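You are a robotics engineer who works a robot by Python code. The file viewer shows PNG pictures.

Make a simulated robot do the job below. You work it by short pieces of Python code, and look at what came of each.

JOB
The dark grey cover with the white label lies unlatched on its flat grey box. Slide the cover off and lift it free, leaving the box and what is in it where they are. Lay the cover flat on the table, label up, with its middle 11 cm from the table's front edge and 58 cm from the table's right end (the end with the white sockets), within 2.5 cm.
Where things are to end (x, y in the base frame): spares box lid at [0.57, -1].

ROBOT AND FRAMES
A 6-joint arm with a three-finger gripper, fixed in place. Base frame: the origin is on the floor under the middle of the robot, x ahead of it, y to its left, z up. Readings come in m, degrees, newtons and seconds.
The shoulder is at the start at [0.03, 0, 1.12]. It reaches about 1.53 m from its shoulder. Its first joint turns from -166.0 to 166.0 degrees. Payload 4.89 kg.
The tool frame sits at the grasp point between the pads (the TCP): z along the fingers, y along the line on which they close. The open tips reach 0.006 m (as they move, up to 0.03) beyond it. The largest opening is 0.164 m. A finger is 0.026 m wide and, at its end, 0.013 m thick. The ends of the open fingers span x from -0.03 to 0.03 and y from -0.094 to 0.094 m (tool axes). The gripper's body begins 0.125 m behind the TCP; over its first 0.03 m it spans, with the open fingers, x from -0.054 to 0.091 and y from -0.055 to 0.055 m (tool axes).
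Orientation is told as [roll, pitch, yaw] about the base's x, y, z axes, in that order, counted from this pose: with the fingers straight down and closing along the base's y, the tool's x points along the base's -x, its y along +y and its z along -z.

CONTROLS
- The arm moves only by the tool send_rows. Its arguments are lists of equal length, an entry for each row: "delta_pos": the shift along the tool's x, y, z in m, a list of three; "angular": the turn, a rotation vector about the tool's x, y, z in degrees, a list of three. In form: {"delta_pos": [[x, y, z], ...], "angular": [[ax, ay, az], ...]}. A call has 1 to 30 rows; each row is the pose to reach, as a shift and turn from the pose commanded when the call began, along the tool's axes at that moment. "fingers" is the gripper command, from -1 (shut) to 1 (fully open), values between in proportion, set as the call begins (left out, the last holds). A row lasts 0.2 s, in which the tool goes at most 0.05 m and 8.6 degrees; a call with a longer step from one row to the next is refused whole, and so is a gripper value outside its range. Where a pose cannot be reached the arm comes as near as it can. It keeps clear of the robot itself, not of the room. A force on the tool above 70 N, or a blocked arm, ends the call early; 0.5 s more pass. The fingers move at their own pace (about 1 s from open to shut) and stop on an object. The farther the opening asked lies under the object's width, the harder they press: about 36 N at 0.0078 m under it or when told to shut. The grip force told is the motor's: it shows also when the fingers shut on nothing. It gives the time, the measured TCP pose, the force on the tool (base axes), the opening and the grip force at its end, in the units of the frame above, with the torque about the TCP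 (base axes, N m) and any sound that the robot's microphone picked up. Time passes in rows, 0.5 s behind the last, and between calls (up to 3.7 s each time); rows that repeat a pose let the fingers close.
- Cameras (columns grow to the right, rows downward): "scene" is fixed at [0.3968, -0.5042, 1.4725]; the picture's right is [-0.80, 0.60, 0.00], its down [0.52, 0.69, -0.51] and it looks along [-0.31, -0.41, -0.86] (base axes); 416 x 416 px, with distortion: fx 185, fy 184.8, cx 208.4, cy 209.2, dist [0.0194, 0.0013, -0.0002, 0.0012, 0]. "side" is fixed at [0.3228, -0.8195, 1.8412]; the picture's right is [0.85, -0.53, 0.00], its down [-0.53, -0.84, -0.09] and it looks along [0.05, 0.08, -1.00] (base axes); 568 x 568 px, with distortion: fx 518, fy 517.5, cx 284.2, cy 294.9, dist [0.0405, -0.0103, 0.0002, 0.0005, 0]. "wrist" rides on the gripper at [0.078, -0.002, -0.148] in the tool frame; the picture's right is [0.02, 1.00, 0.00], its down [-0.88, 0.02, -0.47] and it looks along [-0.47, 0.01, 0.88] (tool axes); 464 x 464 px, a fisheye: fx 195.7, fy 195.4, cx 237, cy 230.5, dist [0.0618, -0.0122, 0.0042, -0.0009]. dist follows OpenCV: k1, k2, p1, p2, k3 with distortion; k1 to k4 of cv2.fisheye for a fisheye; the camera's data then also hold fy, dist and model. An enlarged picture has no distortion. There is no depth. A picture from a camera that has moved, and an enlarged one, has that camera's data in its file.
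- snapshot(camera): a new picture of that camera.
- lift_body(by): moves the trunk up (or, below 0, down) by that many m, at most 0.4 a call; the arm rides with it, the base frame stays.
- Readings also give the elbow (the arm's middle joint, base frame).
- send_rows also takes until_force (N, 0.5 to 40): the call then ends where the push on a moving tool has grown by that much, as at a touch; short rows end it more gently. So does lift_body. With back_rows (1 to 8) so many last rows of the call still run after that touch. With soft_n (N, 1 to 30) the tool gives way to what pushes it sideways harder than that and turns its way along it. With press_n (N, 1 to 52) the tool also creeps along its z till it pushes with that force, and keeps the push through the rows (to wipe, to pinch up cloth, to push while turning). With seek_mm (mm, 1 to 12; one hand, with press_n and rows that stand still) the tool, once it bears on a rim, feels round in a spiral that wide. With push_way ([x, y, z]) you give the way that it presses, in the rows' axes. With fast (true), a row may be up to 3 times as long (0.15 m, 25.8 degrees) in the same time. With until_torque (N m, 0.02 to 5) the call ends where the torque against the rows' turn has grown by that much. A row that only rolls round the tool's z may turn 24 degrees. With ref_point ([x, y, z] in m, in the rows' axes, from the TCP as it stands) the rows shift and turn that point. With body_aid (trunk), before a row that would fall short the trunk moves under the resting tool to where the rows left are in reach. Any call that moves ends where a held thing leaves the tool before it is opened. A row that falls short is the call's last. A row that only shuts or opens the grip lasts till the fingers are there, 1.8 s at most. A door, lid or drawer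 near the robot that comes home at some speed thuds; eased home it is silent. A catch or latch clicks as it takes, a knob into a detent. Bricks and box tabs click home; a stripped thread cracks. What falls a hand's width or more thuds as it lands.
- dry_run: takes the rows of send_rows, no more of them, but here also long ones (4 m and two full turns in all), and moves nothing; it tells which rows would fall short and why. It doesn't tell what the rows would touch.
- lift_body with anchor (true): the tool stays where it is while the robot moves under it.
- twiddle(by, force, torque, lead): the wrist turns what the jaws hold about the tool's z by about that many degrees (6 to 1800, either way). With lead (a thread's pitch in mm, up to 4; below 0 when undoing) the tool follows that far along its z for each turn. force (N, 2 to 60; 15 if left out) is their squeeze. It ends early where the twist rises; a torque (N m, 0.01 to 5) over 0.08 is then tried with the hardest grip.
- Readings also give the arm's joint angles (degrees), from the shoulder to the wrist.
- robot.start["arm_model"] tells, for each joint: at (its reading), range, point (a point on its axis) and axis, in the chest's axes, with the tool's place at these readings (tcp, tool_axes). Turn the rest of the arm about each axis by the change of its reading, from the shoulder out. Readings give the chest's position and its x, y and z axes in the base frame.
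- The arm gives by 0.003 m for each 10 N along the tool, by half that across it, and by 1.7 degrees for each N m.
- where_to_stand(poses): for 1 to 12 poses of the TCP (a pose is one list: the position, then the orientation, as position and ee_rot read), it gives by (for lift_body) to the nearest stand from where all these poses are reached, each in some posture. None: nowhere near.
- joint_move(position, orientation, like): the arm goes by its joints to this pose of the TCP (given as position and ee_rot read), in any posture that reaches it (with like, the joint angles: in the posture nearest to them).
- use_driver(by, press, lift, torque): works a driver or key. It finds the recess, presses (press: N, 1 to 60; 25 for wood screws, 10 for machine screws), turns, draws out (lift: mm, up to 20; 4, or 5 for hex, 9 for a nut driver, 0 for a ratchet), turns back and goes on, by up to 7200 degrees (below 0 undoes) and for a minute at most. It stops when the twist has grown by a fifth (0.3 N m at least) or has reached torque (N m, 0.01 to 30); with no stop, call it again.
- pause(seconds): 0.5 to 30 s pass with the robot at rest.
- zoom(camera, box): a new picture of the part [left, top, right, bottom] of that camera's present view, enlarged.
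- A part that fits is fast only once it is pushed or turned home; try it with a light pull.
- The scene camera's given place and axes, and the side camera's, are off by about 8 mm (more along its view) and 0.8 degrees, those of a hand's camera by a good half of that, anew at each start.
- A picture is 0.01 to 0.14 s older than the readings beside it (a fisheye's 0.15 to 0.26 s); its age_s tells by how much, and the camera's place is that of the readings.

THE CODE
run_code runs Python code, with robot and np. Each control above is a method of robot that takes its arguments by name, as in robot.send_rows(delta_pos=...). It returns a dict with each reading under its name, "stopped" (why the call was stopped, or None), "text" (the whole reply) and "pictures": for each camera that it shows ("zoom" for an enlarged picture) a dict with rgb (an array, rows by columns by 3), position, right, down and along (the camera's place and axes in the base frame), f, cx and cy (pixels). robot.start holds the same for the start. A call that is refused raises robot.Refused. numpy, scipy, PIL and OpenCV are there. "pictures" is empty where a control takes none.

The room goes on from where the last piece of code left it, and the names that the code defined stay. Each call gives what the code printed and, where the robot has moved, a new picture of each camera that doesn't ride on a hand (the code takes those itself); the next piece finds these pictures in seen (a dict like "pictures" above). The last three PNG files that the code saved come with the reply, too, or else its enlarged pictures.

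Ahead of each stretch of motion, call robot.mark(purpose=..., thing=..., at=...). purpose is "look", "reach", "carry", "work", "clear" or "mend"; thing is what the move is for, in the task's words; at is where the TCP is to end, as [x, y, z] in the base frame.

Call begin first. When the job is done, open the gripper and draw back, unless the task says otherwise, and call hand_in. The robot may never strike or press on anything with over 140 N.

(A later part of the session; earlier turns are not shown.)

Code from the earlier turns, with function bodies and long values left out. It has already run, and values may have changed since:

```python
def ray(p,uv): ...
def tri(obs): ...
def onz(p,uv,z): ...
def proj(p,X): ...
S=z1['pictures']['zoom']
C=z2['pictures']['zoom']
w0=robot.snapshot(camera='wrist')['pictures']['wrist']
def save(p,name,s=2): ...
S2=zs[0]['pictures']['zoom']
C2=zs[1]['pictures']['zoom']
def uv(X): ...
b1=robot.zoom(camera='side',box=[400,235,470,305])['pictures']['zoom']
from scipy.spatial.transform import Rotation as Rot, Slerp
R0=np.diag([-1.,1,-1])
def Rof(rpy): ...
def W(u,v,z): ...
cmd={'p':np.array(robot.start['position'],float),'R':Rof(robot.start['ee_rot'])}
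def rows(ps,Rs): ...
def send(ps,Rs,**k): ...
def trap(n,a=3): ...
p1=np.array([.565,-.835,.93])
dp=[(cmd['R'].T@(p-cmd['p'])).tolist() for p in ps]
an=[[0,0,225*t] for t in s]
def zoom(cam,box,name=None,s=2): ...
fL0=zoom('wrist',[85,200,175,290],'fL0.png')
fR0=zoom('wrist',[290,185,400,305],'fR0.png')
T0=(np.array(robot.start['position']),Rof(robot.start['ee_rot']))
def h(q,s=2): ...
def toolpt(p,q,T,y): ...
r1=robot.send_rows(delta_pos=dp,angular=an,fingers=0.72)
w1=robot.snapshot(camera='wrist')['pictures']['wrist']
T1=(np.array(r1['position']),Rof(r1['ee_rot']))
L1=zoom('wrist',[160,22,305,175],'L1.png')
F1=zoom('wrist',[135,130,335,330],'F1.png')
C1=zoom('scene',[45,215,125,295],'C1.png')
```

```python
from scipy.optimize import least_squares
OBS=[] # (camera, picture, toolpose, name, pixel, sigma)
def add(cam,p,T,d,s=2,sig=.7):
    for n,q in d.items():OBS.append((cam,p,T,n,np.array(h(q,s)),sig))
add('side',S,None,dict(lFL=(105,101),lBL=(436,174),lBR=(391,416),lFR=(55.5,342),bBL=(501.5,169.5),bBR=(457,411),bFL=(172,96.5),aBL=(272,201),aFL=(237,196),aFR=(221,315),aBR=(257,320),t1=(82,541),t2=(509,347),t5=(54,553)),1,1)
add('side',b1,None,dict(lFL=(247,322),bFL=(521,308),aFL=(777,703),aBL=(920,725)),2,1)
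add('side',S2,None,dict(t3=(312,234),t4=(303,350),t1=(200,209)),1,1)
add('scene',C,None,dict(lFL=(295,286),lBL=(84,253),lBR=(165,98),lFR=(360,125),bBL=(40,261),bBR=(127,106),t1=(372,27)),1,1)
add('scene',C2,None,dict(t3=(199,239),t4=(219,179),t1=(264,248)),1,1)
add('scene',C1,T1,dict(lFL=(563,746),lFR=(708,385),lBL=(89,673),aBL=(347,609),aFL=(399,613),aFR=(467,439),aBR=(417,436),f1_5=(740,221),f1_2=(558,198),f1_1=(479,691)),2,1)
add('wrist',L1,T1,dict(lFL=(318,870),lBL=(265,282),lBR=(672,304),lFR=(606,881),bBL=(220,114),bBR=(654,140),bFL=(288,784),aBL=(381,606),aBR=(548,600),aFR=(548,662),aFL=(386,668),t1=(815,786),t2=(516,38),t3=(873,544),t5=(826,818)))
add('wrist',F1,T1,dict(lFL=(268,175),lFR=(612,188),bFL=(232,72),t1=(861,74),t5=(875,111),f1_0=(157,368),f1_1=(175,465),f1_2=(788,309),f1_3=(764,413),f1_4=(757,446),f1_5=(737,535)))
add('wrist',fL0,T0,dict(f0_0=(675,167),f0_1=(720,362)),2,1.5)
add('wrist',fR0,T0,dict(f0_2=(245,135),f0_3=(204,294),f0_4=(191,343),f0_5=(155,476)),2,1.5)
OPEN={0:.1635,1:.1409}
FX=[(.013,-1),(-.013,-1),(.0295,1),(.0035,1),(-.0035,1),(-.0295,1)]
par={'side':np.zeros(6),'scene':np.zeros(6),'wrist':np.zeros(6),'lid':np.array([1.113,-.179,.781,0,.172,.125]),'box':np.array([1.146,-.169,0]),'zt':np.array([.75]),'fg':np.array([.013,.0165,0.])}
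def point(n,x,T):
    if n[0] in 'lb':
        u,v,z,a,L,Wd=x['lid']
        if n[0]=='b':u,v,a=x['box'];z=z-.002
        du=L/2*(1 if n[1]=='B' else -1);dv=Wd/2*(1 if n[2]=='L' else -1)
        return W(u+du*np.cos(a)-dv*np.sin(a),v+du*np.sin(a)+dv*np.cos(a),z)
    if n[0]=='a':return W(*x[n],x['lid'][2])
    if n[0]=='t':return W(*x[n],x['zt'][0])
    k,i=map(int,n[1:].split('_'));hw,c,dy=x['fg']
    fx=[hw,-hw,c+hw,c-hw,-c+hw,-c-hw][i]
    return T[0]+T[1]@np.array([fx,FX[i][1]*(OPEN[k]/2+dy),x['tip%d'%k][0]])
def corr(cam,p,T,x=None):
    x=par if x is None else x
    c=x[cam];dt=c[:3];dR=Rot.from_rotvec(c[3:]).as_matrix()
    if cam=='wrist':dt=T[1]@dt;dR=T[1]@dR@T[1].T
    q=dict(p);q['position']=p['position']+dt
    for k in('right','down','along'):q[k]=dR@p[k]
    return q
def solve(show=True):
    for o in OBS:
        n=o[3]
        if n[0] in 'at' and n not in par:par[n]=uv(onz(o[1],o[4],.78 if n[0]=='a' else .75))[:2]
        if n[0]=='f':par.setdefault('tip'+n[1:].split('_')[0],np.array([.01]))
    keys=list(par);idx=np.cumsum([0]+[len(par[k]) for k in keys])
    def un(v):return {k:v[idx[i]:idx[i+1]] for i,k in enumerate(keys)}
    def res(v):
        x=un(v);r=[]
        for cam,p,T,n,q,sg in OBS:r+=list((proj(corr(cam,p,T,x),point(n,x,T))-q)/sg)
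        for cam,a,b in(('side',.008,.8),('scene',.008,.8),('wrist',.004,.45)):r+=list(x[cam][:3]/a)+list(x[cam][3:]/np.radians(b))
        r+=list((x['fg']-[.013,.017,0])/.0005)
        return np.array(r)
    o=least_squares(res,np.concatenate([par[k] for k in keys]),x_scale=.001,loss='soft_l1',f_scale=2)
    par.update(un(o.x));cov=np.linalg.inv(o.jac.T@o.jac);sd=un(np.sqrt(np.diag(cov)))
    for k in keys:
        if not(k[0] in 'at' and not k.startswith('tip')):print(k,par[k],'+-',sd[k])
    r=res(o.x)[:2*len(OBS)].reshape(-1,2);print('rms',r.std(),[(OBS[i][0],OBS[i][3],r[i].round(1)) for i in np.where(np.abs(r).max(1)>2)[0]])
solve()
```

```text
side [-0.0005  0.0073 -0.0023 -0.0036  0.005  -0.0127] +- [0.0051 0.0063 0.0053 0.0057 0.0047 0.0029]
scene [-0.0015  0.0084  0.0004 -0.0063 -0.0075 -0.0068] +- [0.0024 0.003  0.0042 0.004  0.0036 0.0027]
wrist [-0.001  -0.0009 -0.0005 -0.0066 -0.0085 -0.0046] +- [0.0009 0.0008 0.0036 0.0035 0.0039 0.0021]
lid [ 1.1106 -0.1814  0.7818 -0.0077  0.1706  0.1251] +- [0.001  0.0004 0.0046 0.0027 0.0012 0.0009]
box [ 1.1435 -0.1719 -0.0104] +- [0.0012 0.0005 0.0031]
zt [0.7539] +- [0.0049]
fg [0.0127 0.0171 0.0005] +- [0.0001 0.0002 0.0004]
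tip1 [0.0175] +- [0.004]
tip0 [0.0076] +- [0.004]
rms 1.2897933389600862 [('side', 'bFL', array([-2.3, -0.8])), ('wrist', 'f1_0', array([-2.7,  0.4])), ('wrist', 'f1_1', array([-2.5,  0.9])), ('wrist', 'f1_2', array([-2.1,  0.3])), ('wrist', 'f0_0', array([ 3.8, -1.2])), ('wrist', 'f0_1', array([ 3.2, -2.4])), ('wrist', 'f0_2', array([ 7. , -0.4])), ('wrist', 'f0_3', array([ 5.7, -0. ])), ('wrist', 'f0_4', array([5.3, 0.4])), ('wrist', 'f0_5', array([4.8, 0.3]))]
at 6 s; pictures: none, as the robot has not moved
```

```python
def line(p,R,n,a=2,shape=None):
    s=trap(n,a);sl=Slerp([0,1],Rot.from_matrix([cmd['R'],R]))
    ps=[cmd['p']+(p-cmd['p'])*(t if shape is None else shape(t)) for t in s]
    return ps,[sl(min(t,1)).as_matrix() for t in s]
Rg=Rof([0,0,134.6])
pg=W(1.042,-.181,.815)
robot.mark(purpose='reach',thing='dark grey cover',at=W(1.042,-.181,.798).tolist())
r2=send(*line(pg,Rg,8,2,lambda t:np.array([1-(1-t)**1.5]*2+[t])),fingers=2*.135/.164-1)
T2=(np.array(r2['position']),Rof(r2['ee_rot']))
w2=robot.snapshot(camera='wrist')['pictures']['wrist']
L2=zoom('wrist',[115,45,350,280],'L2.png')
F2=zoom('wrist',[135,130,335,330],'F2.png')
C2b=zoom('scene',[60,235,120,295],'C2b.png')
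```

```text
time: 8.5
position: [0.6104, -0.8641, 0.8163]
ee_rot: [-0.1, 0.0, 134.5]
ft_force: [-0.2, 0.4, -0.1]
wrist_torque: [-0.02, 0.01, 0.0]
opening: 0.1349
grasp_force: 0.0
joint angles: [56.2, 57.6, 0.0, 126.4, 0.1, 90.0, 169.3]
elbow: [0.3098, -0.4167, 1.4389]
joints allow a turn about the tool's z of: [0.0, -340.0]
trunk travel left (down, up): [-0.167, 0.223]
chest position: [0.0005, -0.0009, 1.1204]
chest axes: [[1.0, 0.0, 0.0], [0.0, 1.0, -0.0001], [0.0, 0.0001, 1.0]]
uv [ 1.0426 -0.1794  0.8163]
at 8 s; pictures: scene, side, L2.png, F2.png, C2b.png
```

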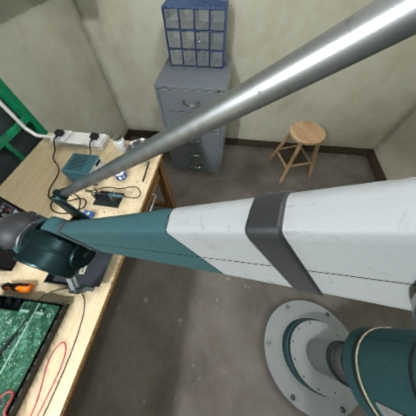

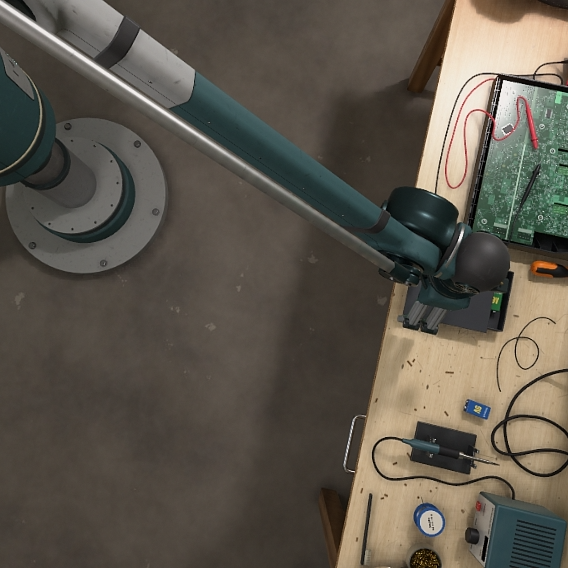

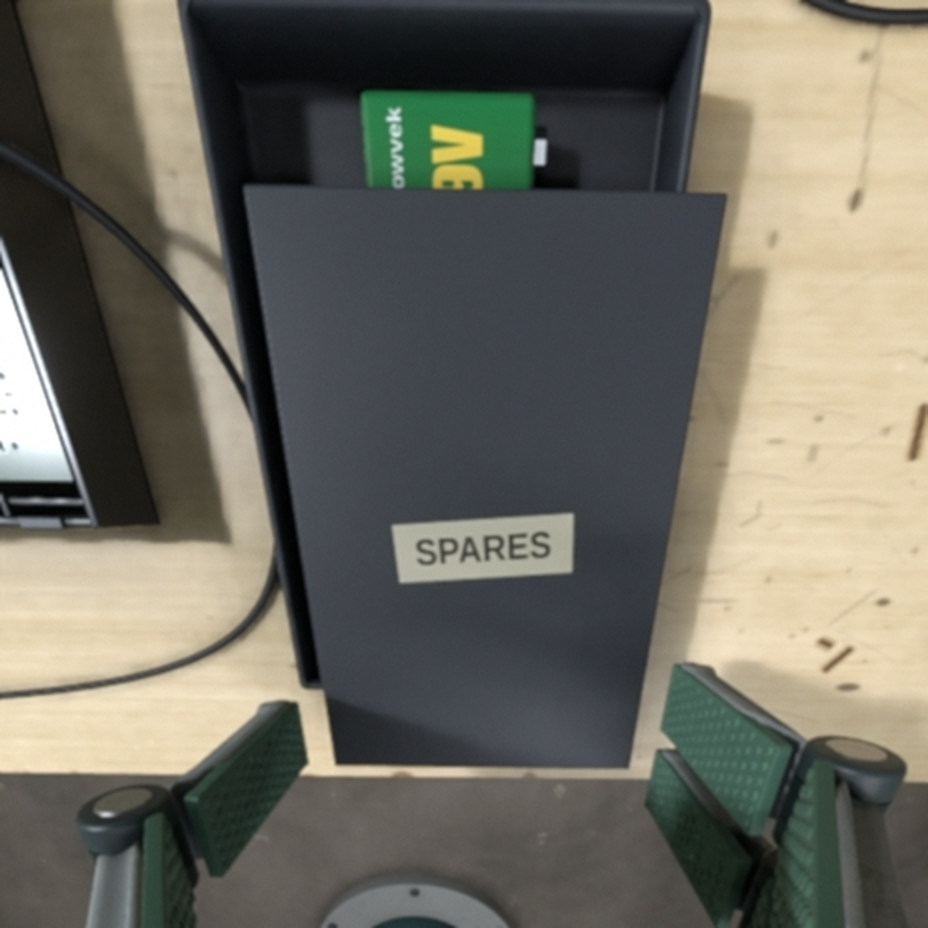

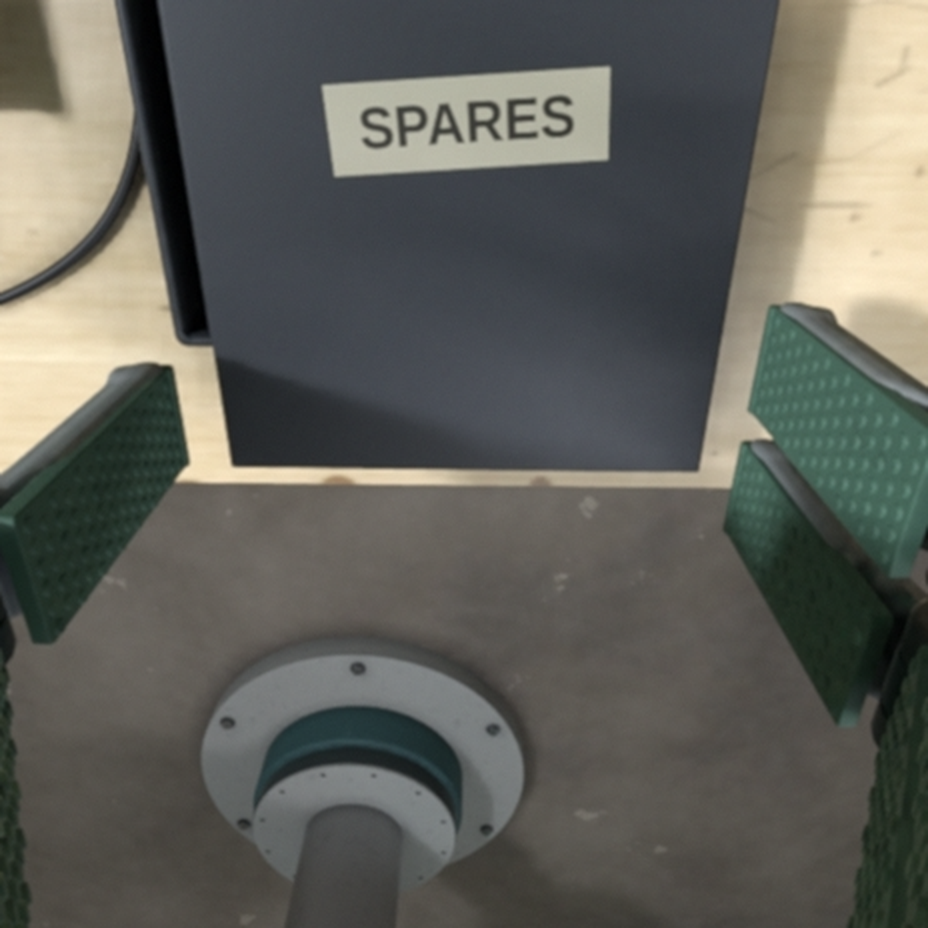

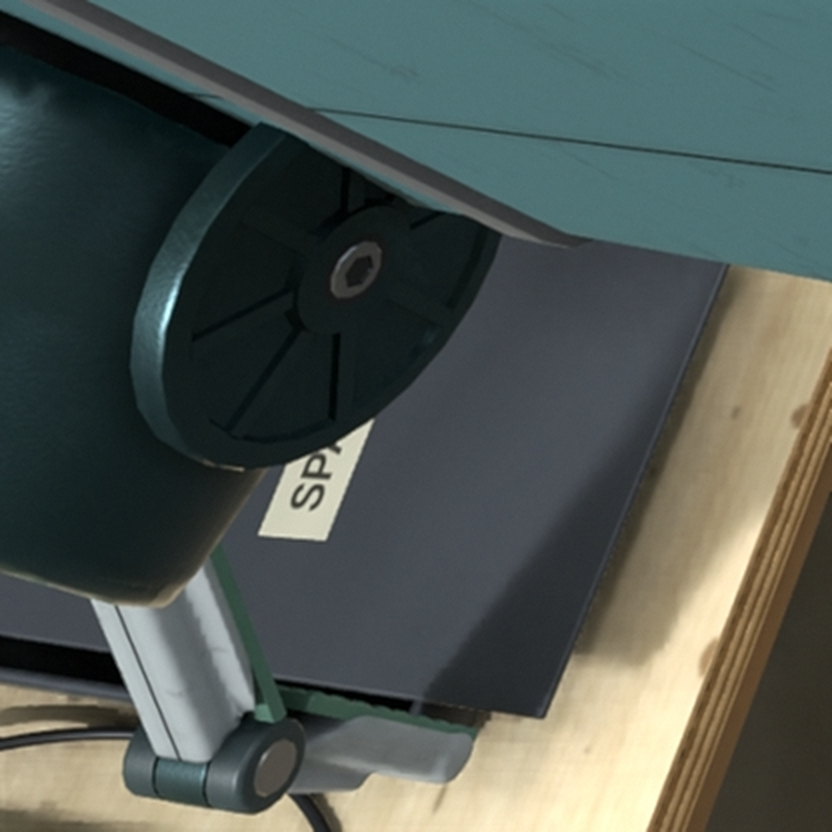

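```python
OPEN[2]=.1349
add('wrist',L2,T2,dict(lFL=(335,764),lBL=(244,184),lBR=(726,194),lFR=(629,767),bFL=(301,688),aBL=(391,524),aBR=(574,513),aFR=(573,572),aFL=(399,583),t1=(838,659),t3=(918,432),t5=(848,687)))
add('wrist',F2,T2,dict(lFL=(232,465),lFR=(699,471),bFL=(177,345),aBL=(321,84),aBR=(611,66),aFR=(609,160),aFL=(333,177),f2_0=(172,366),f2_1=(189,462),f2_2=(771,306),f2_3=(748,409),f2_4=(742,442),f2_5=(723,529)))
add('scene',C2b,T2,dict(lFL=(543,716),aBL=(258,534),aFL=(327,540),f2_1=(478,726)),2,1.5)
OBS[:]=[o for o in OBS if not o[3].startswith('f0')]
par.pop('tip0')
solve()
for n in ['f2_0','f2_1','f2_2','f2_3','f2_4','f2_5','lFL','lFR','bFL']:print(n,uv(point(n,par,T2)))
```

```text
side [ 0.0171 -0.0041 -0.0136  0.0113  0.0173 -0.0149] +- [0.0059 0.0058 0.0049 0.0053 0.0058 0.0032]
scene [ 0.0024 -0.0075  0.0018  0.0138 -0.0065 -0.0083] +- [0.0021 0.0024 0.0041 0.0035 0.0028 0.0031]
wrist [ 0.0047  0.005  -0.0007  0.0201 -0.041  -0.0005] +- [0.0005 0.0006 0.0035 0.0021 0.0014 0.0026]
lid [ 1.1044 -0.1792  0.7888 -0.0091  0.1655  0.1225] +- [0.0004 0.0003 0.0037 0.003  0.0005 0.0004]
box [ 1.1364 -0.17   -0.0172] +- [0.0005 0.0004 0.0035]
zt [0.7562] +- [0.0038]
fg [ 0.0127  0.017  -0.0004] +- [0.0001 0.0002 0.0003]
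tip1 [0.0148] +- [0.0036]
tip2 [0.0142] +- [0.0036]
rms 1.948873769585226 [('side', 'lFL', array([1.1, 2.3])), ('scene', 'bBR', array([-0.9, -2.6])), ('scene', 't1', array([1.8, 2.6])), ('scene', 'f1_1', array([4.1, 0.7])), ('wrist', 'lBL', array([-2.7,  6.1])), ('wrist', 'bBL', array([-4.2,  1.9])), ('wrist', 'bBR', array([ 2. , -2.7])), ('wrist', 'aBL', array([-1.2,  3.2])), ('wrist', 'aBR', array([-2.2,  0.4])), ('wrist', 'aFL', array([-0.5,  2. ])), ('wrist', 'f1_2', array([-6.2,  3.1])), ('wrist', 'f1_3', array([-6.1,  2.8])), ('wrist', 'f1_4', array([-6.4,  2.3])), ('wrist', 'f1_5', array([-6.2, -0. ])), ('wrist', 'lFL', array([ 0.7, -2.7])), ('wrist', 'lBR', array([ 9.9, -1.1])), ('wrist', 't3', array([4.2, 2.9])), ('wrist', 'lFL', array([ 0.7, -4.8])), ('wrist', 'lFR', array([-3. ,  1.3])), ('wrist', 'bFL', array([-0.3, -4.2])), ('wrist', 'f2_0', array([ 0.8, -4.6])), ('wrist', 'f2_1', array([ 1.8, -4.6])), ('wrist', 'f2_2', array([ 5.3, -1.3])), ('wrist', 'f2_3', array([4.4, 0.4])), ('wrist', 'f2_4', array([3.3, 0.3])), ('wrist', 'f2_5', array([2.6, 0.3]))]
f2_0 [ 1.0559 -0.1124  0.8022]
f2_1 [ 1.0306 -0.1122  0.8022]
f2_2 [ 1.0717 -0.2467  0.802 ]
f2_3 [ 1.0464 -0.2465  0.802 ]
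f2_4 [ 1.0377 -0.2464  0.802 ]
f2_5 [ 1.0124 -0.2462  0.802 ]
lFL [ 1.0222 -0.1172  0.7888]
lFR [ 1.0211 -0.2397  0.7888]
bFL [ 1.0547 -0.1074  0.7868]
at 8 s; pictures: none, as the robot has not moved
```

```python
def camR(p):return np.array([p['right'],p['down'],p['along']]).T
Rm=T0[1].T@camR(w0);tm=T0[1].T@(w0['position']-T0[0])
def Tof(p):
    R=Rot.from_matrix(camR(p)@Rm.T).as_matrix();return (p['position']-R@tm,R)
def rpy(R):return Rot.from_matrix(R@R0).as_euler('xyz',degrees=True)
print(tm)
for p in (w1,L1,F1,w2,L2,F2):
    T=Tof(p);print(T[0],uv(T[0]),rpy(T[1]))
print(robot.snapshot(camera='wrist')['text'])
T1n=Tof(F1);T2n=Tof(F2)
OBS[:]=[(o[0],o[1],T1n if o[2] is T1 else T2n if o[2] is T2 else o[2])+o[3:] for o in OBS]
T1,T2=T1n,T2n
solve()
for n in ['f2_0','f2_1','f2_2','f2_3','f2_4','f2_5','lFL','lFR','bFL']:print(n,uv(point(n,par,T2)))
```

```text
[ 0.0793 -0.0018 -0.1476]
[ 0.5643 -0.8374  0.9313] [ 0.9911 -0.1931  0.9313] [ -0.0814  -0.1061 134.9133]
[ 0.5643 -0.8374  0.9313] [ 0.9911 -0.1931  0.9313] [ -0.0814  -0.1061 134.9133]
[ 0.5643 -0.8374  0.9313] [ 0.9911 -0.1931  0.9313] [ -0.0814  -0.1061 134.9133]
[ 0.609  -0.8635  0.8163] [ 1.0412 -0.18    0.8163] [ -0.1737  -0.0594 134.4699]
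[ 0.609  -0.8635  0.8163] [ 1.0412 -0.18    0.8163] [ -0.1737  -0.0594 134.4699]
[ 0.609  -0.8635  0.8163] [ 1.0412 -0.18    0.8163] [ -0.1737  -0.0594 134.4699]
taken
side [ 0.0165 -0.0051 -0.0124  0.0123  0.018  -0.0174] +- [0.0059 0.0059 0.0049 0.0054 0.0058 0.003 ]
scene [ 0.0028 -0.0139  0.0091  0.0233 -0.0023 -0.0078] +- [0.0021 0.0024 0.0043 0.0036 0.0029 0.0029]
wrist [ 0.0044  0.0067 -0.001   0.0202 -0.0412  0.0023] +- [0.0005 0.0005 0.0036 0.002  0.0014 0.0024]
lid [ 1.1041 -0.1808  0.789  -0.0112  0.1655  0.1226] +- [0.0004 0.0003 0.0038 0.0028 0.0005 0.0004]
box [ 1.1361 -0.1718 -0.0195] +- [0.0005 0.0004 0.0033]
zt [0.7562] +- [0.0039]
fg [ 0.0126  0.017  -0.0003] +- [0.0001 0.0002 0.0003]
tip1 [0.0131] +- [0.0037]
tip2 [0.0149] +- [0.0037]
rms 1.6169427396253357 [('side', 'lFL', array([1.2, 2.4])), ('scene', 'bBR', array([-1.1, -3.3])), ('scene', 't1', array([1.7, 3. ])), ('scene', 'f1_2', array([-2.4, -1.9])), ('scene', 'f1_1', array([ 3.6, -0.1])), ('wrist', 'lBL', array([-3.2,  6.4])), ('wrist', 'bBL', array([-4.6,  2.3])), ('wrist', 'bBR', array([ 1.9, -2.6])), ('wrist', 'bFL', array([-0.3,  2. ])), ('wrist', 'aBL', array([-1.4,  3.3])), ('wrist', 'aBR', array([-2.4,  0.5])), ('wrist', 'aFL', array([-0.7,  2.1])), ('wrist', 'f1_1', array([ 0.4, -2.8])), ('wrist', 'lFL', array([ 0.8, -2.7])), ('wrist', 'lBR', array([10.2, -1.2])), ('wrist', 't3', array([4.4, 2.8])), ('wrist', 'lFL', array([ 0.9, -4.8])), ('wrist', 'lFR', array([-2.4,  1.1])), ('wrist', 'bFL', array([-0.2, -4.1])), ('wrist', 'f2_1', array([ 0.8, -2.9])), ('scene', 'f2_1', array([0.5, 2.4]))]
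f2_0 [ 1.0544 -0.1129  0.8016]
f2_1 [ 1.0292 -0.1127  0.8016]
f2_2 [ 1.0702 -0.2474  0.8012]
f2_3 [ 1.045  -0.2471  0.8012]
f2_4 [ 1.0361 -0.2471  0.8012]
f2_5 [ 1.011  -0.2468  0.8012]
lFL [ 1.022  -0.1186  0.789 ]
lFR [ 1.0207 -0.2412  0.789 ]
bFL [ 1.0546 -0.1089  0.787 ]
at 8 s; pictures: none, as the robot has not moved
```

```python
from collections import defaultdict
g=defaultdict(list)
for cam,p,T,n,q,sg in OBS:
    g[(cam,id(T) if cam=='wrist' else 0,n)].append(((q-[p['cx'],p['cy']])/p['f']))
for k,v in g.items():
    if len(v)>1:print(k[0],k[2],v[0],[(a-v[0]) for a in v[1:]])
for nm,p in dict(L1=L1,F1=F1,L2=L2,F2=F2).items():print(nm,p['f'],p['cx'],p['cy'])
# plane normal from the rectangle in each view
for nm,p in dict(S=S,C=C,L1=L1,L2=L2).items():
    d={n:ray(p,q)[1] for cam,pp,T,n,q,sg in OBS if pp is p}
    a=np.cross(np.cross(d['lFL'],d['lBL']),np.cross(d['lFR'],d['lBR']));a/=np.linalg.norm(a)
    b=np.cross(np.cross(d['lFL'],d['lFR']),np.cross(d['lBL'],d['lBR']));b/=np.linalg.norm(b)
    print(nm,uv(a),uv(b))
    print([uv(onz(p,q,.782)) [:2] for cam,pp,T,n,q,sg in OBS if pp is p and n[0]=='l'])
save(w2,'w2.png')
```

```text
side lFL [ 0.252  -0.0771] [array([-0.0003, -0.0003])]
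side bFL [ 0.2838 -0.0792] [array([0.0004, 0.0002])]
side aBL [ 0.3314 -0.0295] [array([0.0003, 0.0001])]
side aFL [ 0.3147 -0.0319] [array([-0.0001, -0.0002])]
side t1 [0.2411 0.132 ] [array([ 0.0001, -0.0001])]
scene lFL [-0.5846  0.4166] [array([ 0., -0.]), array([-0.0007, -0.0005])]
scene lBL [-0.8295  0.3783] [array([-0.0001,  0.0006])]
scene lFR [-0.5091  0.2297] [array([-0.0005,  0.0002])]
scene t1 [-0.4952  0.116 ] [array([0.0026, 0.0044])]
scene aBL [-0.6962  0.3458] [array([ 0.0003, -0.0004])]
scene aFL [-0.6693  0.3478] [array([ 0.0002, -0.0001])]
wrist lFL [-0.2686 -0.3807] [array([-0.0001,  0.0016])]
wrist lFR [ 0.1772 -0.3636] [array([0.0008, 0.0014])]
wrist bFL [-0.315  -0.5138] [array([-0.0004,  0.0009])]
wrist t1 [ 0.5008 -0.5107] [array([0.0007, 0.0004])]
wrist t5 [ 0.5178 -0.4611] [array([ 0.0018, -0.0011])]
wrist lFL [-0.3161 -0.0035] [array([0.0006, 0.001 ])]
wrist lFR [0.2901 0.0027] [array([0.0009, 0.0026])]
wrist bFL [-0.3862 -0.1602] [array([-0.0007,  0.0019])]
wrist aBL [-0.2006 -0.4984] [array([0.0007, 0.0011])]
wrist aBR [ 0.1767 -0.521 ] [array([0.0001, 0.0004])]
wrist aFR [ 0.1746 -0.3994] [array([-0.0005,  0.0008])]
wrist aFL [-0.1841 -0.3767] [array([-0.0002,  0.0002])]
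L1 323.0 245.5 557.7
F1 385.0 237.2 233.2
L2 242.5 243.9 382.6
F2 385.0 237.2 233.2
S [-0.9998 -0.0094  0.02  ] [-0.0021 -0.9997  0.0228]
[array([ 1.0301, -0.1129]), array([ 1.2013, -0.1121]), array([ 1.2021, -0.2376]), array([ 1.0305, -0.2388])]
C [-0.9999  0.0034  0.0168] [-0.0148 -0.9995  0.0296]
[array([ 1.023 , -0.1207]), array([ 1.1922, -0.1211]), array([ 1.1933, -0.2447]), array([ 1.0233, -0.2449])]
L1 [-0.9999  0.0137 -0.0106] [-0.0154 -0.9999 -0.0023]
[array([ 1.0301, -0.1167]), array([ 1.2008, -0.1186]), array([ 1.1988, -0.2446]), array([ 1.0282, -0.2419])]
L2 [-1.     -0.0017 -0.0001] [-0.0001 -1.     -0.0064]
[array([ 1.0227, -0.1148]), array([ 1.193 , -0.1145]), array([ 1.1927, -0.2397]), array([ 1.0232, -0.24  ])]
at 8 s; pictures: w2.png
```

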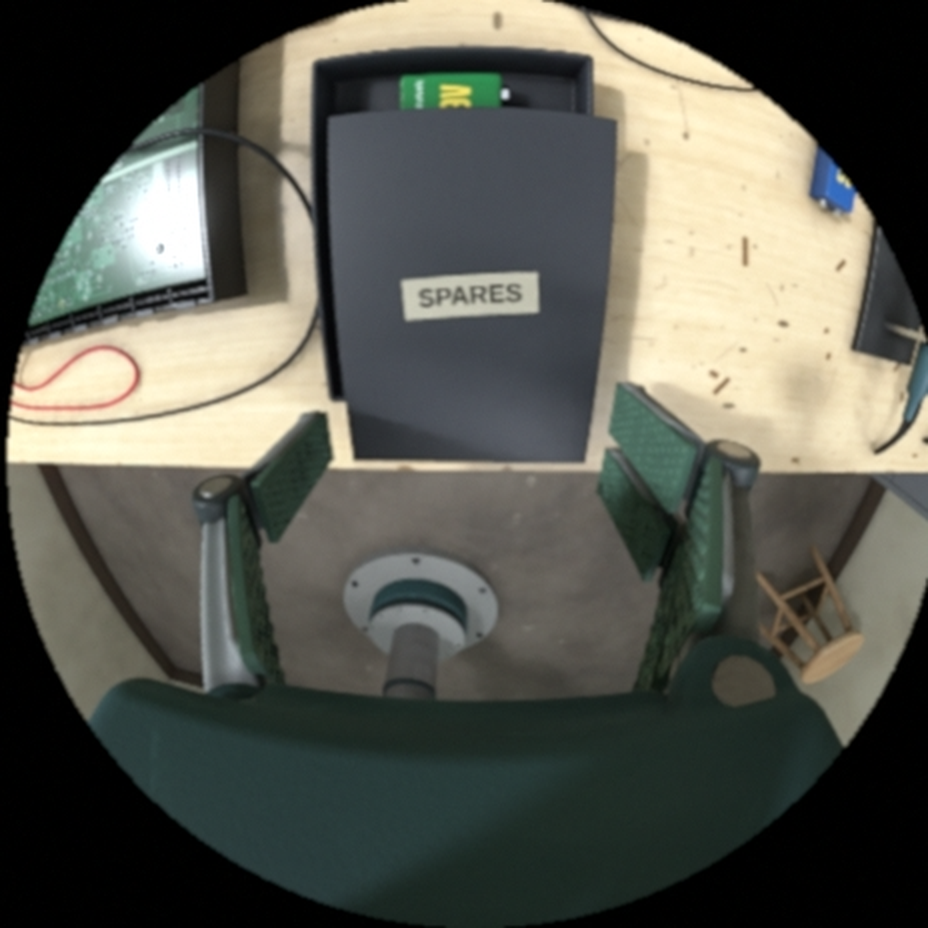

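```python
TS={1:T1,2:T2}
def tkey(T):return [k for k,v in TS.items() if v is T][0]
def Tc(T,x):
    if T is None:return None
    e=x['e%d'%tkey(T)];return (T[0]+e[:3],Rot.from_rotvec(e[3:]).as_matrix()@T[1])
def corr(cam,p,T,x=None):
    x=par if x is None else x
    c=x[cam];dt=c[:3];dR=Rot.from_rotvec(c[3:]).as_matrix();q=dict(p)
    if cam=='wrist':
        T=Tc(T,x);q['position']=T[0]+T[1]@(tm+dt);M=T[1]@dR@Rm
    else:q['position']=p['position']+dt;M=dR@camR(p)
    q['right'],q['down'],q['along']=M.T
    return q
EXTRA=[]
def solve(show=True):
    for o in OBS:
        n=o[3]
        if n[0] in 'at' and n not in par:par[n]=uv(onz(o[1],o[4],.78 if n[0]=='a' else .75))[:2]
        if n[0]=='f':par.setdefault('tip'+n[1:].split('_')[0],np.array([.01]))
    for k in TS:par.setdefault('e%d'%k,np.zeros(6))
    keys=list(par);idx=np.cumsum([0]+[len(par[k]) for k in keys])
    def un(v):return {k:v[idx[i]:idx[i+1]] for i,k in enumerate(keys)}
    def res(v):
        x=un(v);r=[]
        for cam,p,T,n,q,sg in OBS:r+=list((proj(corr(cam,p,T,x),point(n,x,Tc(T,x)))-q)/sg)
        for cam,a,b in(('side',.008,.8),('scene',.008,.8),('wrist',.004,.45)):r+=list(x[cam][:3]/a)+list(x[cam][3:]/np.radians(b))
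        for k in TS:e=x['e%d'%k];r+=list(e[:3]/.0015)+list(e[3:]/np.radians(.4))
        r+=list((x['fg']-[.013,.017,0])/.0005)
        for f in EXTRA:r.append(f(x))
        return np.array(r)
    o=least_squares(res,np.concatenate([par[k] for k in keys]),x_scale=.001,loss='soft_l1',f_scale=2)
    par.update(un(o.x));cov=np.linalg.inv(o.jac.T@o.jac);sd=un(np.sqrt(np.diag(cov)))
    for k in keys:
        if not(k[0] in 'at' and not k.startswith('tip')):print(k,par[k],'+-',sd[k])
    r=res(o.x)[:2*len(OBS)].reshape(-1,2);print('rms',r.std(),[(OBS[i][0],OBS[i][3],r[i].round(1)) for i in np.where(np.abs(r).max(1)>2)[0]])
    return [un(v) for v in np.random.multivariate_normal(o.x,cov,200)]
OBS[:]=[o for o in OBS if not(o[1] is C and o[3]=='t1')]
sm=solve()
for n in ['f2_0','f2_1','f2_2','f2_3','f2_4','f2_5','lFL','lFR','bFL']:print(n,uv(point(n,par,Tc(T2,par))))
d=np.array([uv(point('f2_0',x,Tc(T2,x))-point('bFL',x,None)) for x in sm]);print(d.mean(0),d.std(0))
print(uv(Tc(T2,par)[0]),rpy(Tc(T2,par)[1]))
```

```text
side [ 0.0019  0.0054 -0.0065 -0.0026  0.0071 -0.0064] +- [0.0051 0.0059 0.0053 0.0054 0.0047 0.0053]
scene [-0.0051  0.0018  0.0009 -0.0004 -0.0088  0.0001] +- [0.0031 0.0033 0.0043 0.0039 0.0034 0.0053]
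wrist [-0.0007  0.0013 -0.0012 -0.0062 -0.0071 -0.0023] +- [0.0009 0.0009 0.0036 0.0039 0.0044 0.0021]
lid [ 1.108  -0.1811  0.7848 -0.0014  0.169   0.1241] +- [0.0015 0.0014 0.0043 0.0053 0.001  0.0007]
box [ 1.1406 -0.1715 -0.004 ] +- [0.0016 0.0015 0.0055]
zt [0.7554] +- [0.0045]
fg [0.0126 0.017  0.    ] +- [0.0001 0.0002 0.0004]
tip1 [0.0162] +- [0.0039]
tip2 [0.0183] +- [0.0039]
e1 [-0.0008  0.002   0.0002  0.0063  0.0011  0.0094] +- [0.0011 0.0015 0.0011 0.0048 0.0041 0.005 ]
e2 [ 0.0009 -0.0025 -0.      0.0008 -0.0027 -0.0053] +- [0.0012 0.0015 0.0012 0.0045 0.0045 0.0051]
rms 0.6303370403810467 [('side', 'lFL', array([2. , 1.2])), ('scene', 'f1_1', array([ 3.1, -0.2])), ('scene', 'f2_1', array([-2.1,  0.8]))]
f2_0 [ 1.0572 -0.1137  0.7983]
f2_1 [ 1.032  -0.1133  0.7983]
f2_2 [ 1.0723 -0.2489  0.7976]
f2_3 [ 1.047  -0.2486  0.7976]
f2_4 [ 1.0382 -0.2484  0.7976]
f2_5 [ 1.013  -0.2481  0.7975]
lFL [ 1.0236 -0.1189  0.7848]
lFR [ 1.0234 -0.2431  0.7848]
bFL [ 1.0563 -0.1091  0.7828]
[ 0.0009 -0.0046  0.0153] [0.0004 0.0003 0.0007]
[ 1.0436 -0.1811  0.8163] [ -0.3164   0.0123 134.1665]
at 8 s; pictures: none, as the robot has not moved
```

```python
Rg=Rof([0.1,0,134.9])
pg=cmd['p']+W(-.004,0,-.015)
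robot.mark(purpose='reach',thing='dark grey cover',at=pg.tolist())
r3=send(*line(pg,Rg,3,1,lambda t:np.array([min(1,t*1.5)]*2+[t])))
F3=zoom('wrist',[135,130,335,330],'F3.png')
A3=zoom('wrist',[140,180,200,240],'A3.png')
C3b=zoom('scene',[75,265,110,300],'C3b.png')
```

```text
time: 9.4
position: [0.6074, -0.8625, 0.8003]
ee_rot: [-0.2, 0.1, 135.1]
ft_force: [-0.1, 0.7, -0.2]
wrist_torque: [-0.05, 0.02, 0.01]
opening: 0.1349
grasp_force: 0.1
joint angles: [56.3, 58.3, 0.0, 127.8, 0.2, 89.9, 168.7]
elbow: [0.3098, -0.4181, 1.4321]
joints allow a turn about the tool's z of: [0.0, -340.0]
trunk travel left (down, up): [-0.167, 0.223]
chest position: [0.0005, -0.001, 1.1204]
chest axes: [[1.0, 0.0, 0.0], [0.0, 1.0, 0.0], [0.0, 0.0, 1.0]]
uv [ 1.0394 -0.1804  0.8003]
at 9 s; pictures: scene, side, F3.png, A3.png, C3b.png
```

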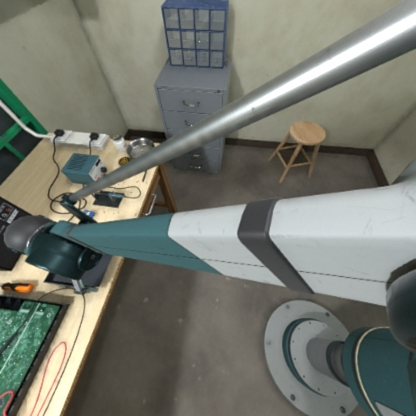

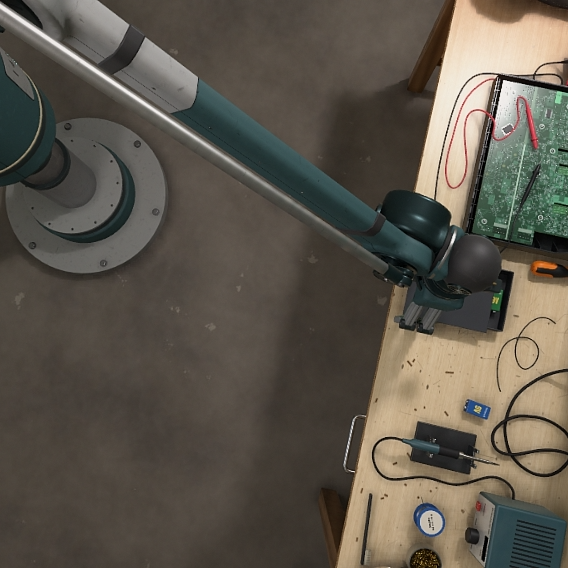

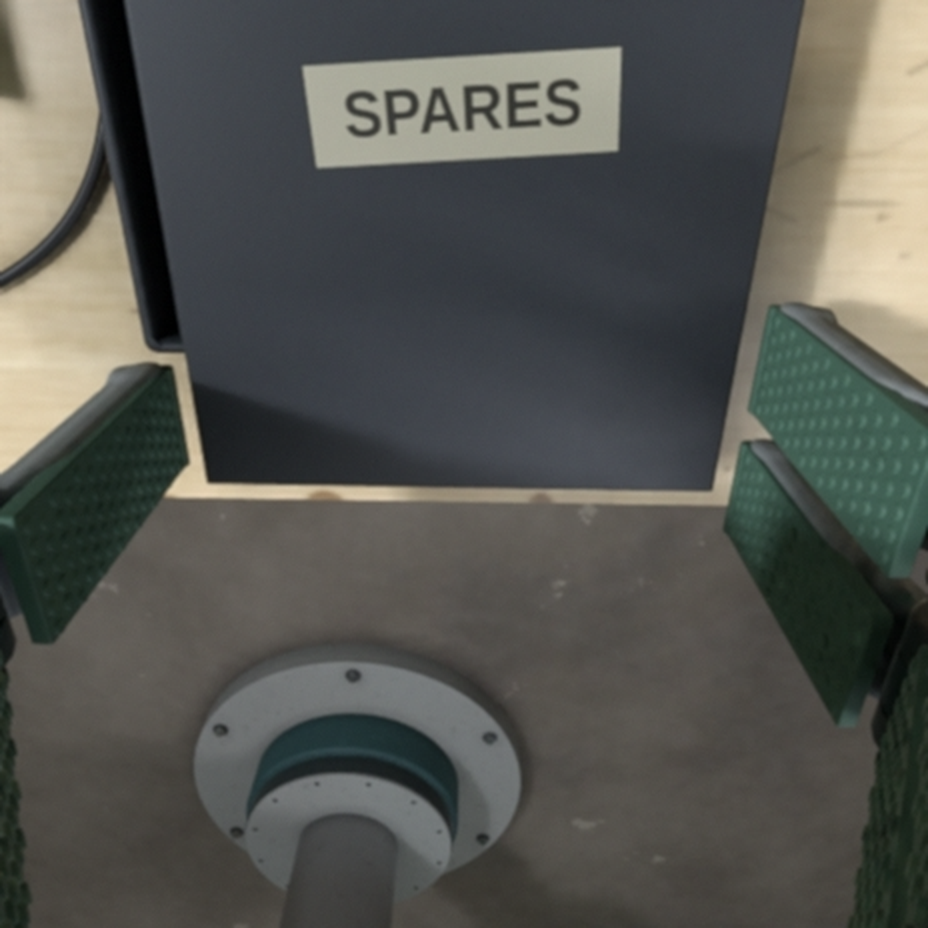

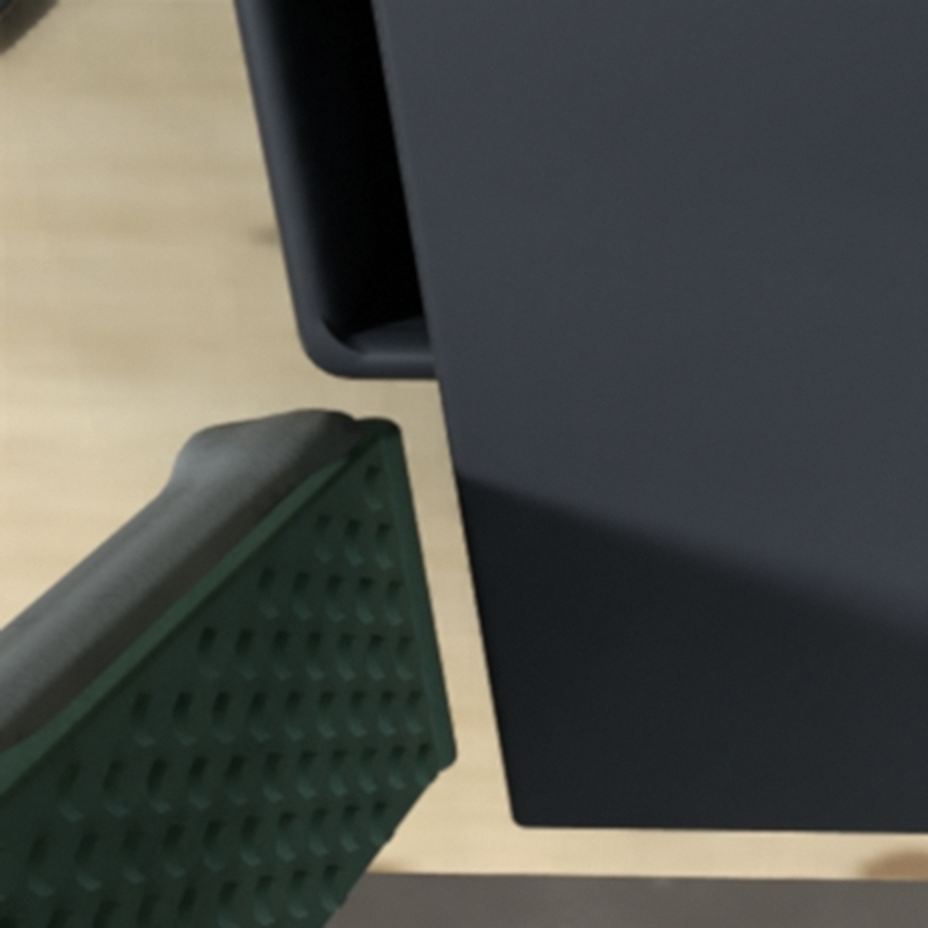

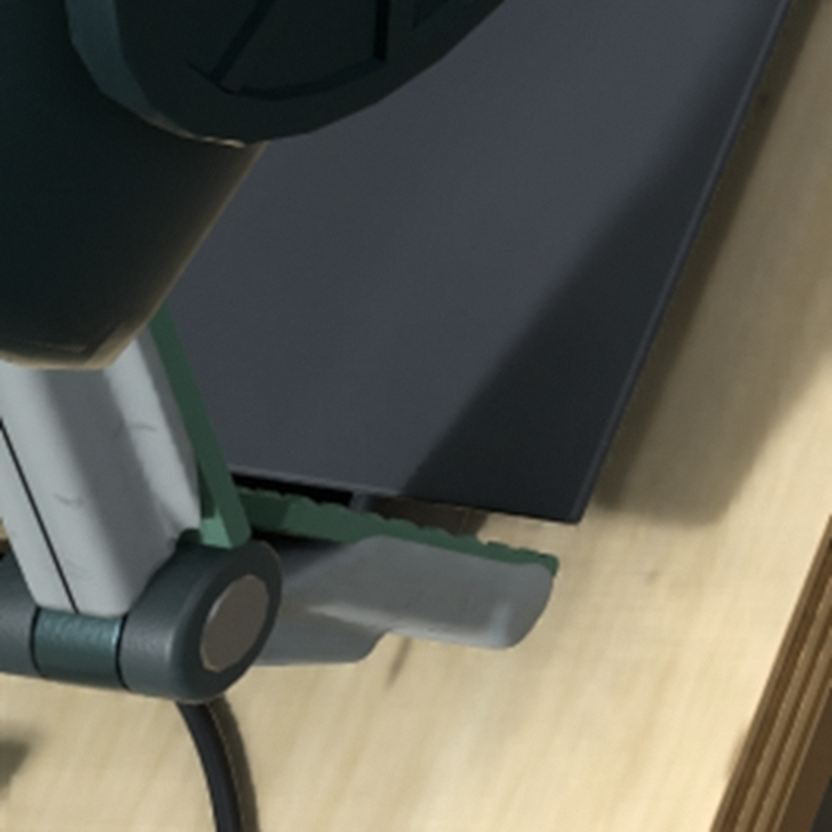

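```python
T3=Tof(F3);TS[3]=T3
add('wrist',F3,T3,dict(lFL=(208,482),lFR=(713,491),bFL=(147,351),aBL=(302,66),aBR=(622,46),aFR=(619,151),aFL=(316,168)))
add('wrist',A3,T3,dict(lFL=(513,826),f2_0=(399,423),f2_1=(457,760)),2,2)
add('scene',C3b,T3,dict(lFL=(577,522),f2_1=(559,560)),2,2)
sm=solve()
for n in ['f2_0','f2_1','f2_2','f2_3','f2_4','f2_5','lFL','lFR','bFL']:print(n,uv(point(n,par,Tc(T3,par))))
print(uv(Tc(T3,par)[0]),rpy(Tc(T3,par)[1]))
```

```text
side [ 0.0029  0.0051 -0.0087 -0.0023  0.0078 -0.0053] +- [0.0051 0.0058 0.0054 0.0053 0.0047 0.0047]
scene [-0.0057  0.0006 -0.0002  0.     -0.0095  0.0008] +- [0.003  0.0032 0.0044 0.0038 0.0034 0.0047]
wrist [-0.0004  0.0019 -0.0018 -0.0041 -0.0073  0.    ] +- [0.0008 0.0008 0.0037 0.0036 0.0042 0.0019]
lid [ 1.1069 -0.1811  0.7861 -0.0002  0.1684  0.1238] +- [0.0011 0.0011 0.0042 0.0046 0.001  0.0007]
box [ 1.1394 -0.1715 -0.0029] +- [0.0012 0.0012 0.0048]
zt [0.7567] +- [0.0044]
fg [0.0127 0.017  0.0001] +- [0.0001 0.0002 0.0004]
tip1 [0.0159] +- [0.004]
tip2 [0.0179] +- [0.004]
e1 [-0.0014  0.0023  0.0003  0.0074  0.0035  0.0129] +- [0.001  0.0011 0.001  0.0047 0.004  0.0044]
e2 [ 0.     -0.0016  0.0001  0.0004 -0.001  -0.0018] +- [0.001  0.001  0.0009 0.0043 0.0043 0.0044]
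e3 [ 0.0015 -0.0006 -0.0001 -0.0003 -0.0049 -0.0064] +- [0.001  0.001  0.001  0.0055 0.0059 0.0045]
rms 0.6943337770727919 [('side', 'lFL', array([2.1, 1.2])), ('scene', 'f1_1', array([4. , 0.4])), ('scene', 'f2_1', array([-2.4, -1. ]))]
f2_0 [ 1.0518 -0.1145  0.7826]
f2_1 [ 1.0264 -0.1144  0.7825]
f2_2 [ 1.0681 -0.2497  0.782 ]
f2_3 [ 1.0427 -0.2496  0.7819]
f2_4 [ 1.034  -0.2495  0.7819]
f2_5 [ 1.0086 -0.2494  0.7817]
lFL [ 1.0227 -0.1192  0.7861]
lFR [ 1.0227 -0.243   0.7861]
bFL [ 1.0554 -0.1094  0.7841]
[ 1.0386 -0.1821  0.8001] [ -0.2745   0.2931 134.6893]
at 9 s; pictures: none, as the robot has not moved
```

```python
pg=cmd['p']+W(0,0,.0015)
robot.mark(purpose='reach',thing='dark grey cover',at=pg.tolist())
r4=send([pg]*3,[Rg]*3,fingers=2*.115/.164-1)
F4=zoom('wrist',[135,130,335,330],'F4.png')
L4=zoom('wrist',[115,45,350,280],'L4.png')
A4=zoom('wrist',[140,180,200,240],'A4.png')
```

```text
time: 10.1
position: [0.6066, -0.8633, 0.8005]
ee_rot: [-0.2, 0.1, 135.1]
ft_force: [-0.1, 0.8, 0.5]
mean force: [0.37, -0.45, 0.06]
wrist_torque: [-0.04, 0.02, 0.01]
opening: 0.1247
grasp_force: 31.3
joint angles: [56.3, 58.2, 0.0, 127.7, 0.2, 89.9, 168.7]
elbow: [0.3094, -0.4179, 1.4349]
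joints allow a turn about the tool's z of: [0.0, -340.0]
trunk travel left (down, up): [-0.167, 0.223]
chest position: [0.0005, -0.001, 1.1204]
chest axes: [[1.0, 0.0, 0.0], [0.0, 1.0, 0.0], [0.0, 0.0, 1.0]]
uv [ 1.0394 -0.1815  0.8005]
at 10 s; pictures: scene, side, F4.png, L4.png, A4.png
```

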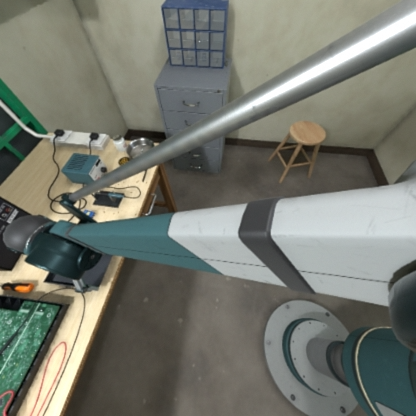

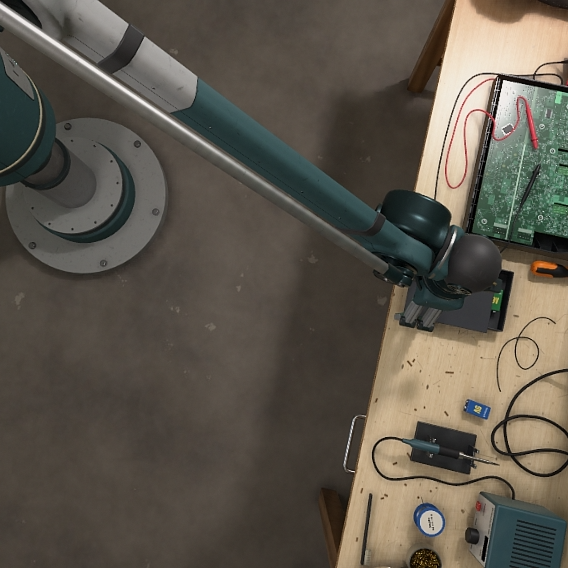

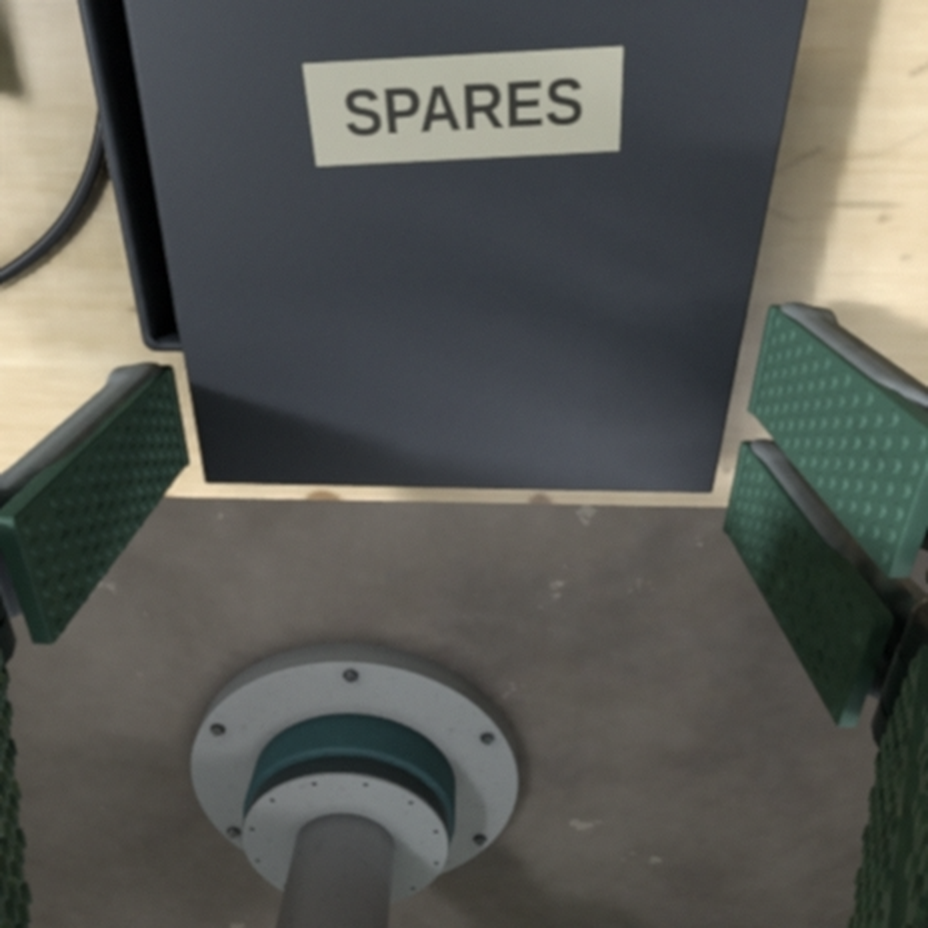

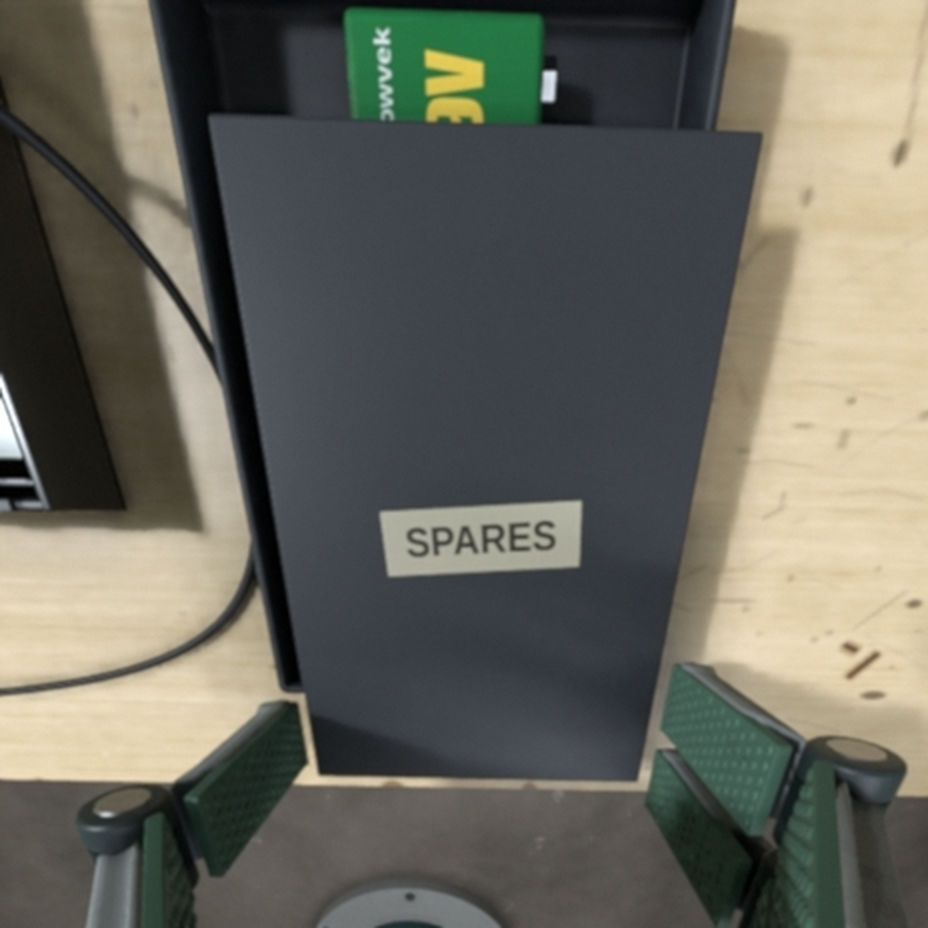

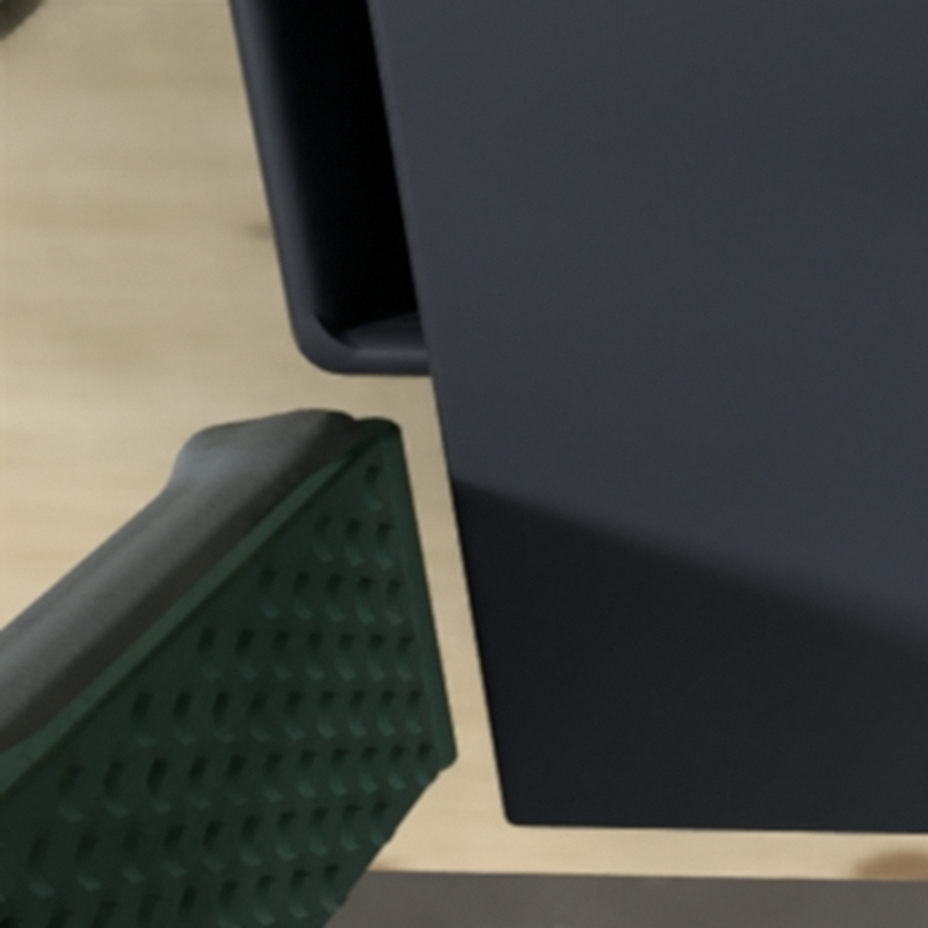

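```python
F4=zoom('wrist',[135,130,335,330],'F4.png')
L4=zoom('wrist',[115,45,350,280],'L4.png')
A4=zoom('wrist',[140,180,200,240],'A4.png')
q=robot.snapshot(camera='wrist');print({k:v for k,v in q.items() if k!='pictures'})
T4=Tof(F4);print(uv(T4[0]),rpy(T4[1]))
```

```text
{'stopped': None, 'text': 'taken', 'taken': ''}
[ 1.0381 -0.1829  0.8007] [ -0.0769   0.2832 135.007 ]
at 10 s; pictures: F4.png, L4.png, A4.png
```

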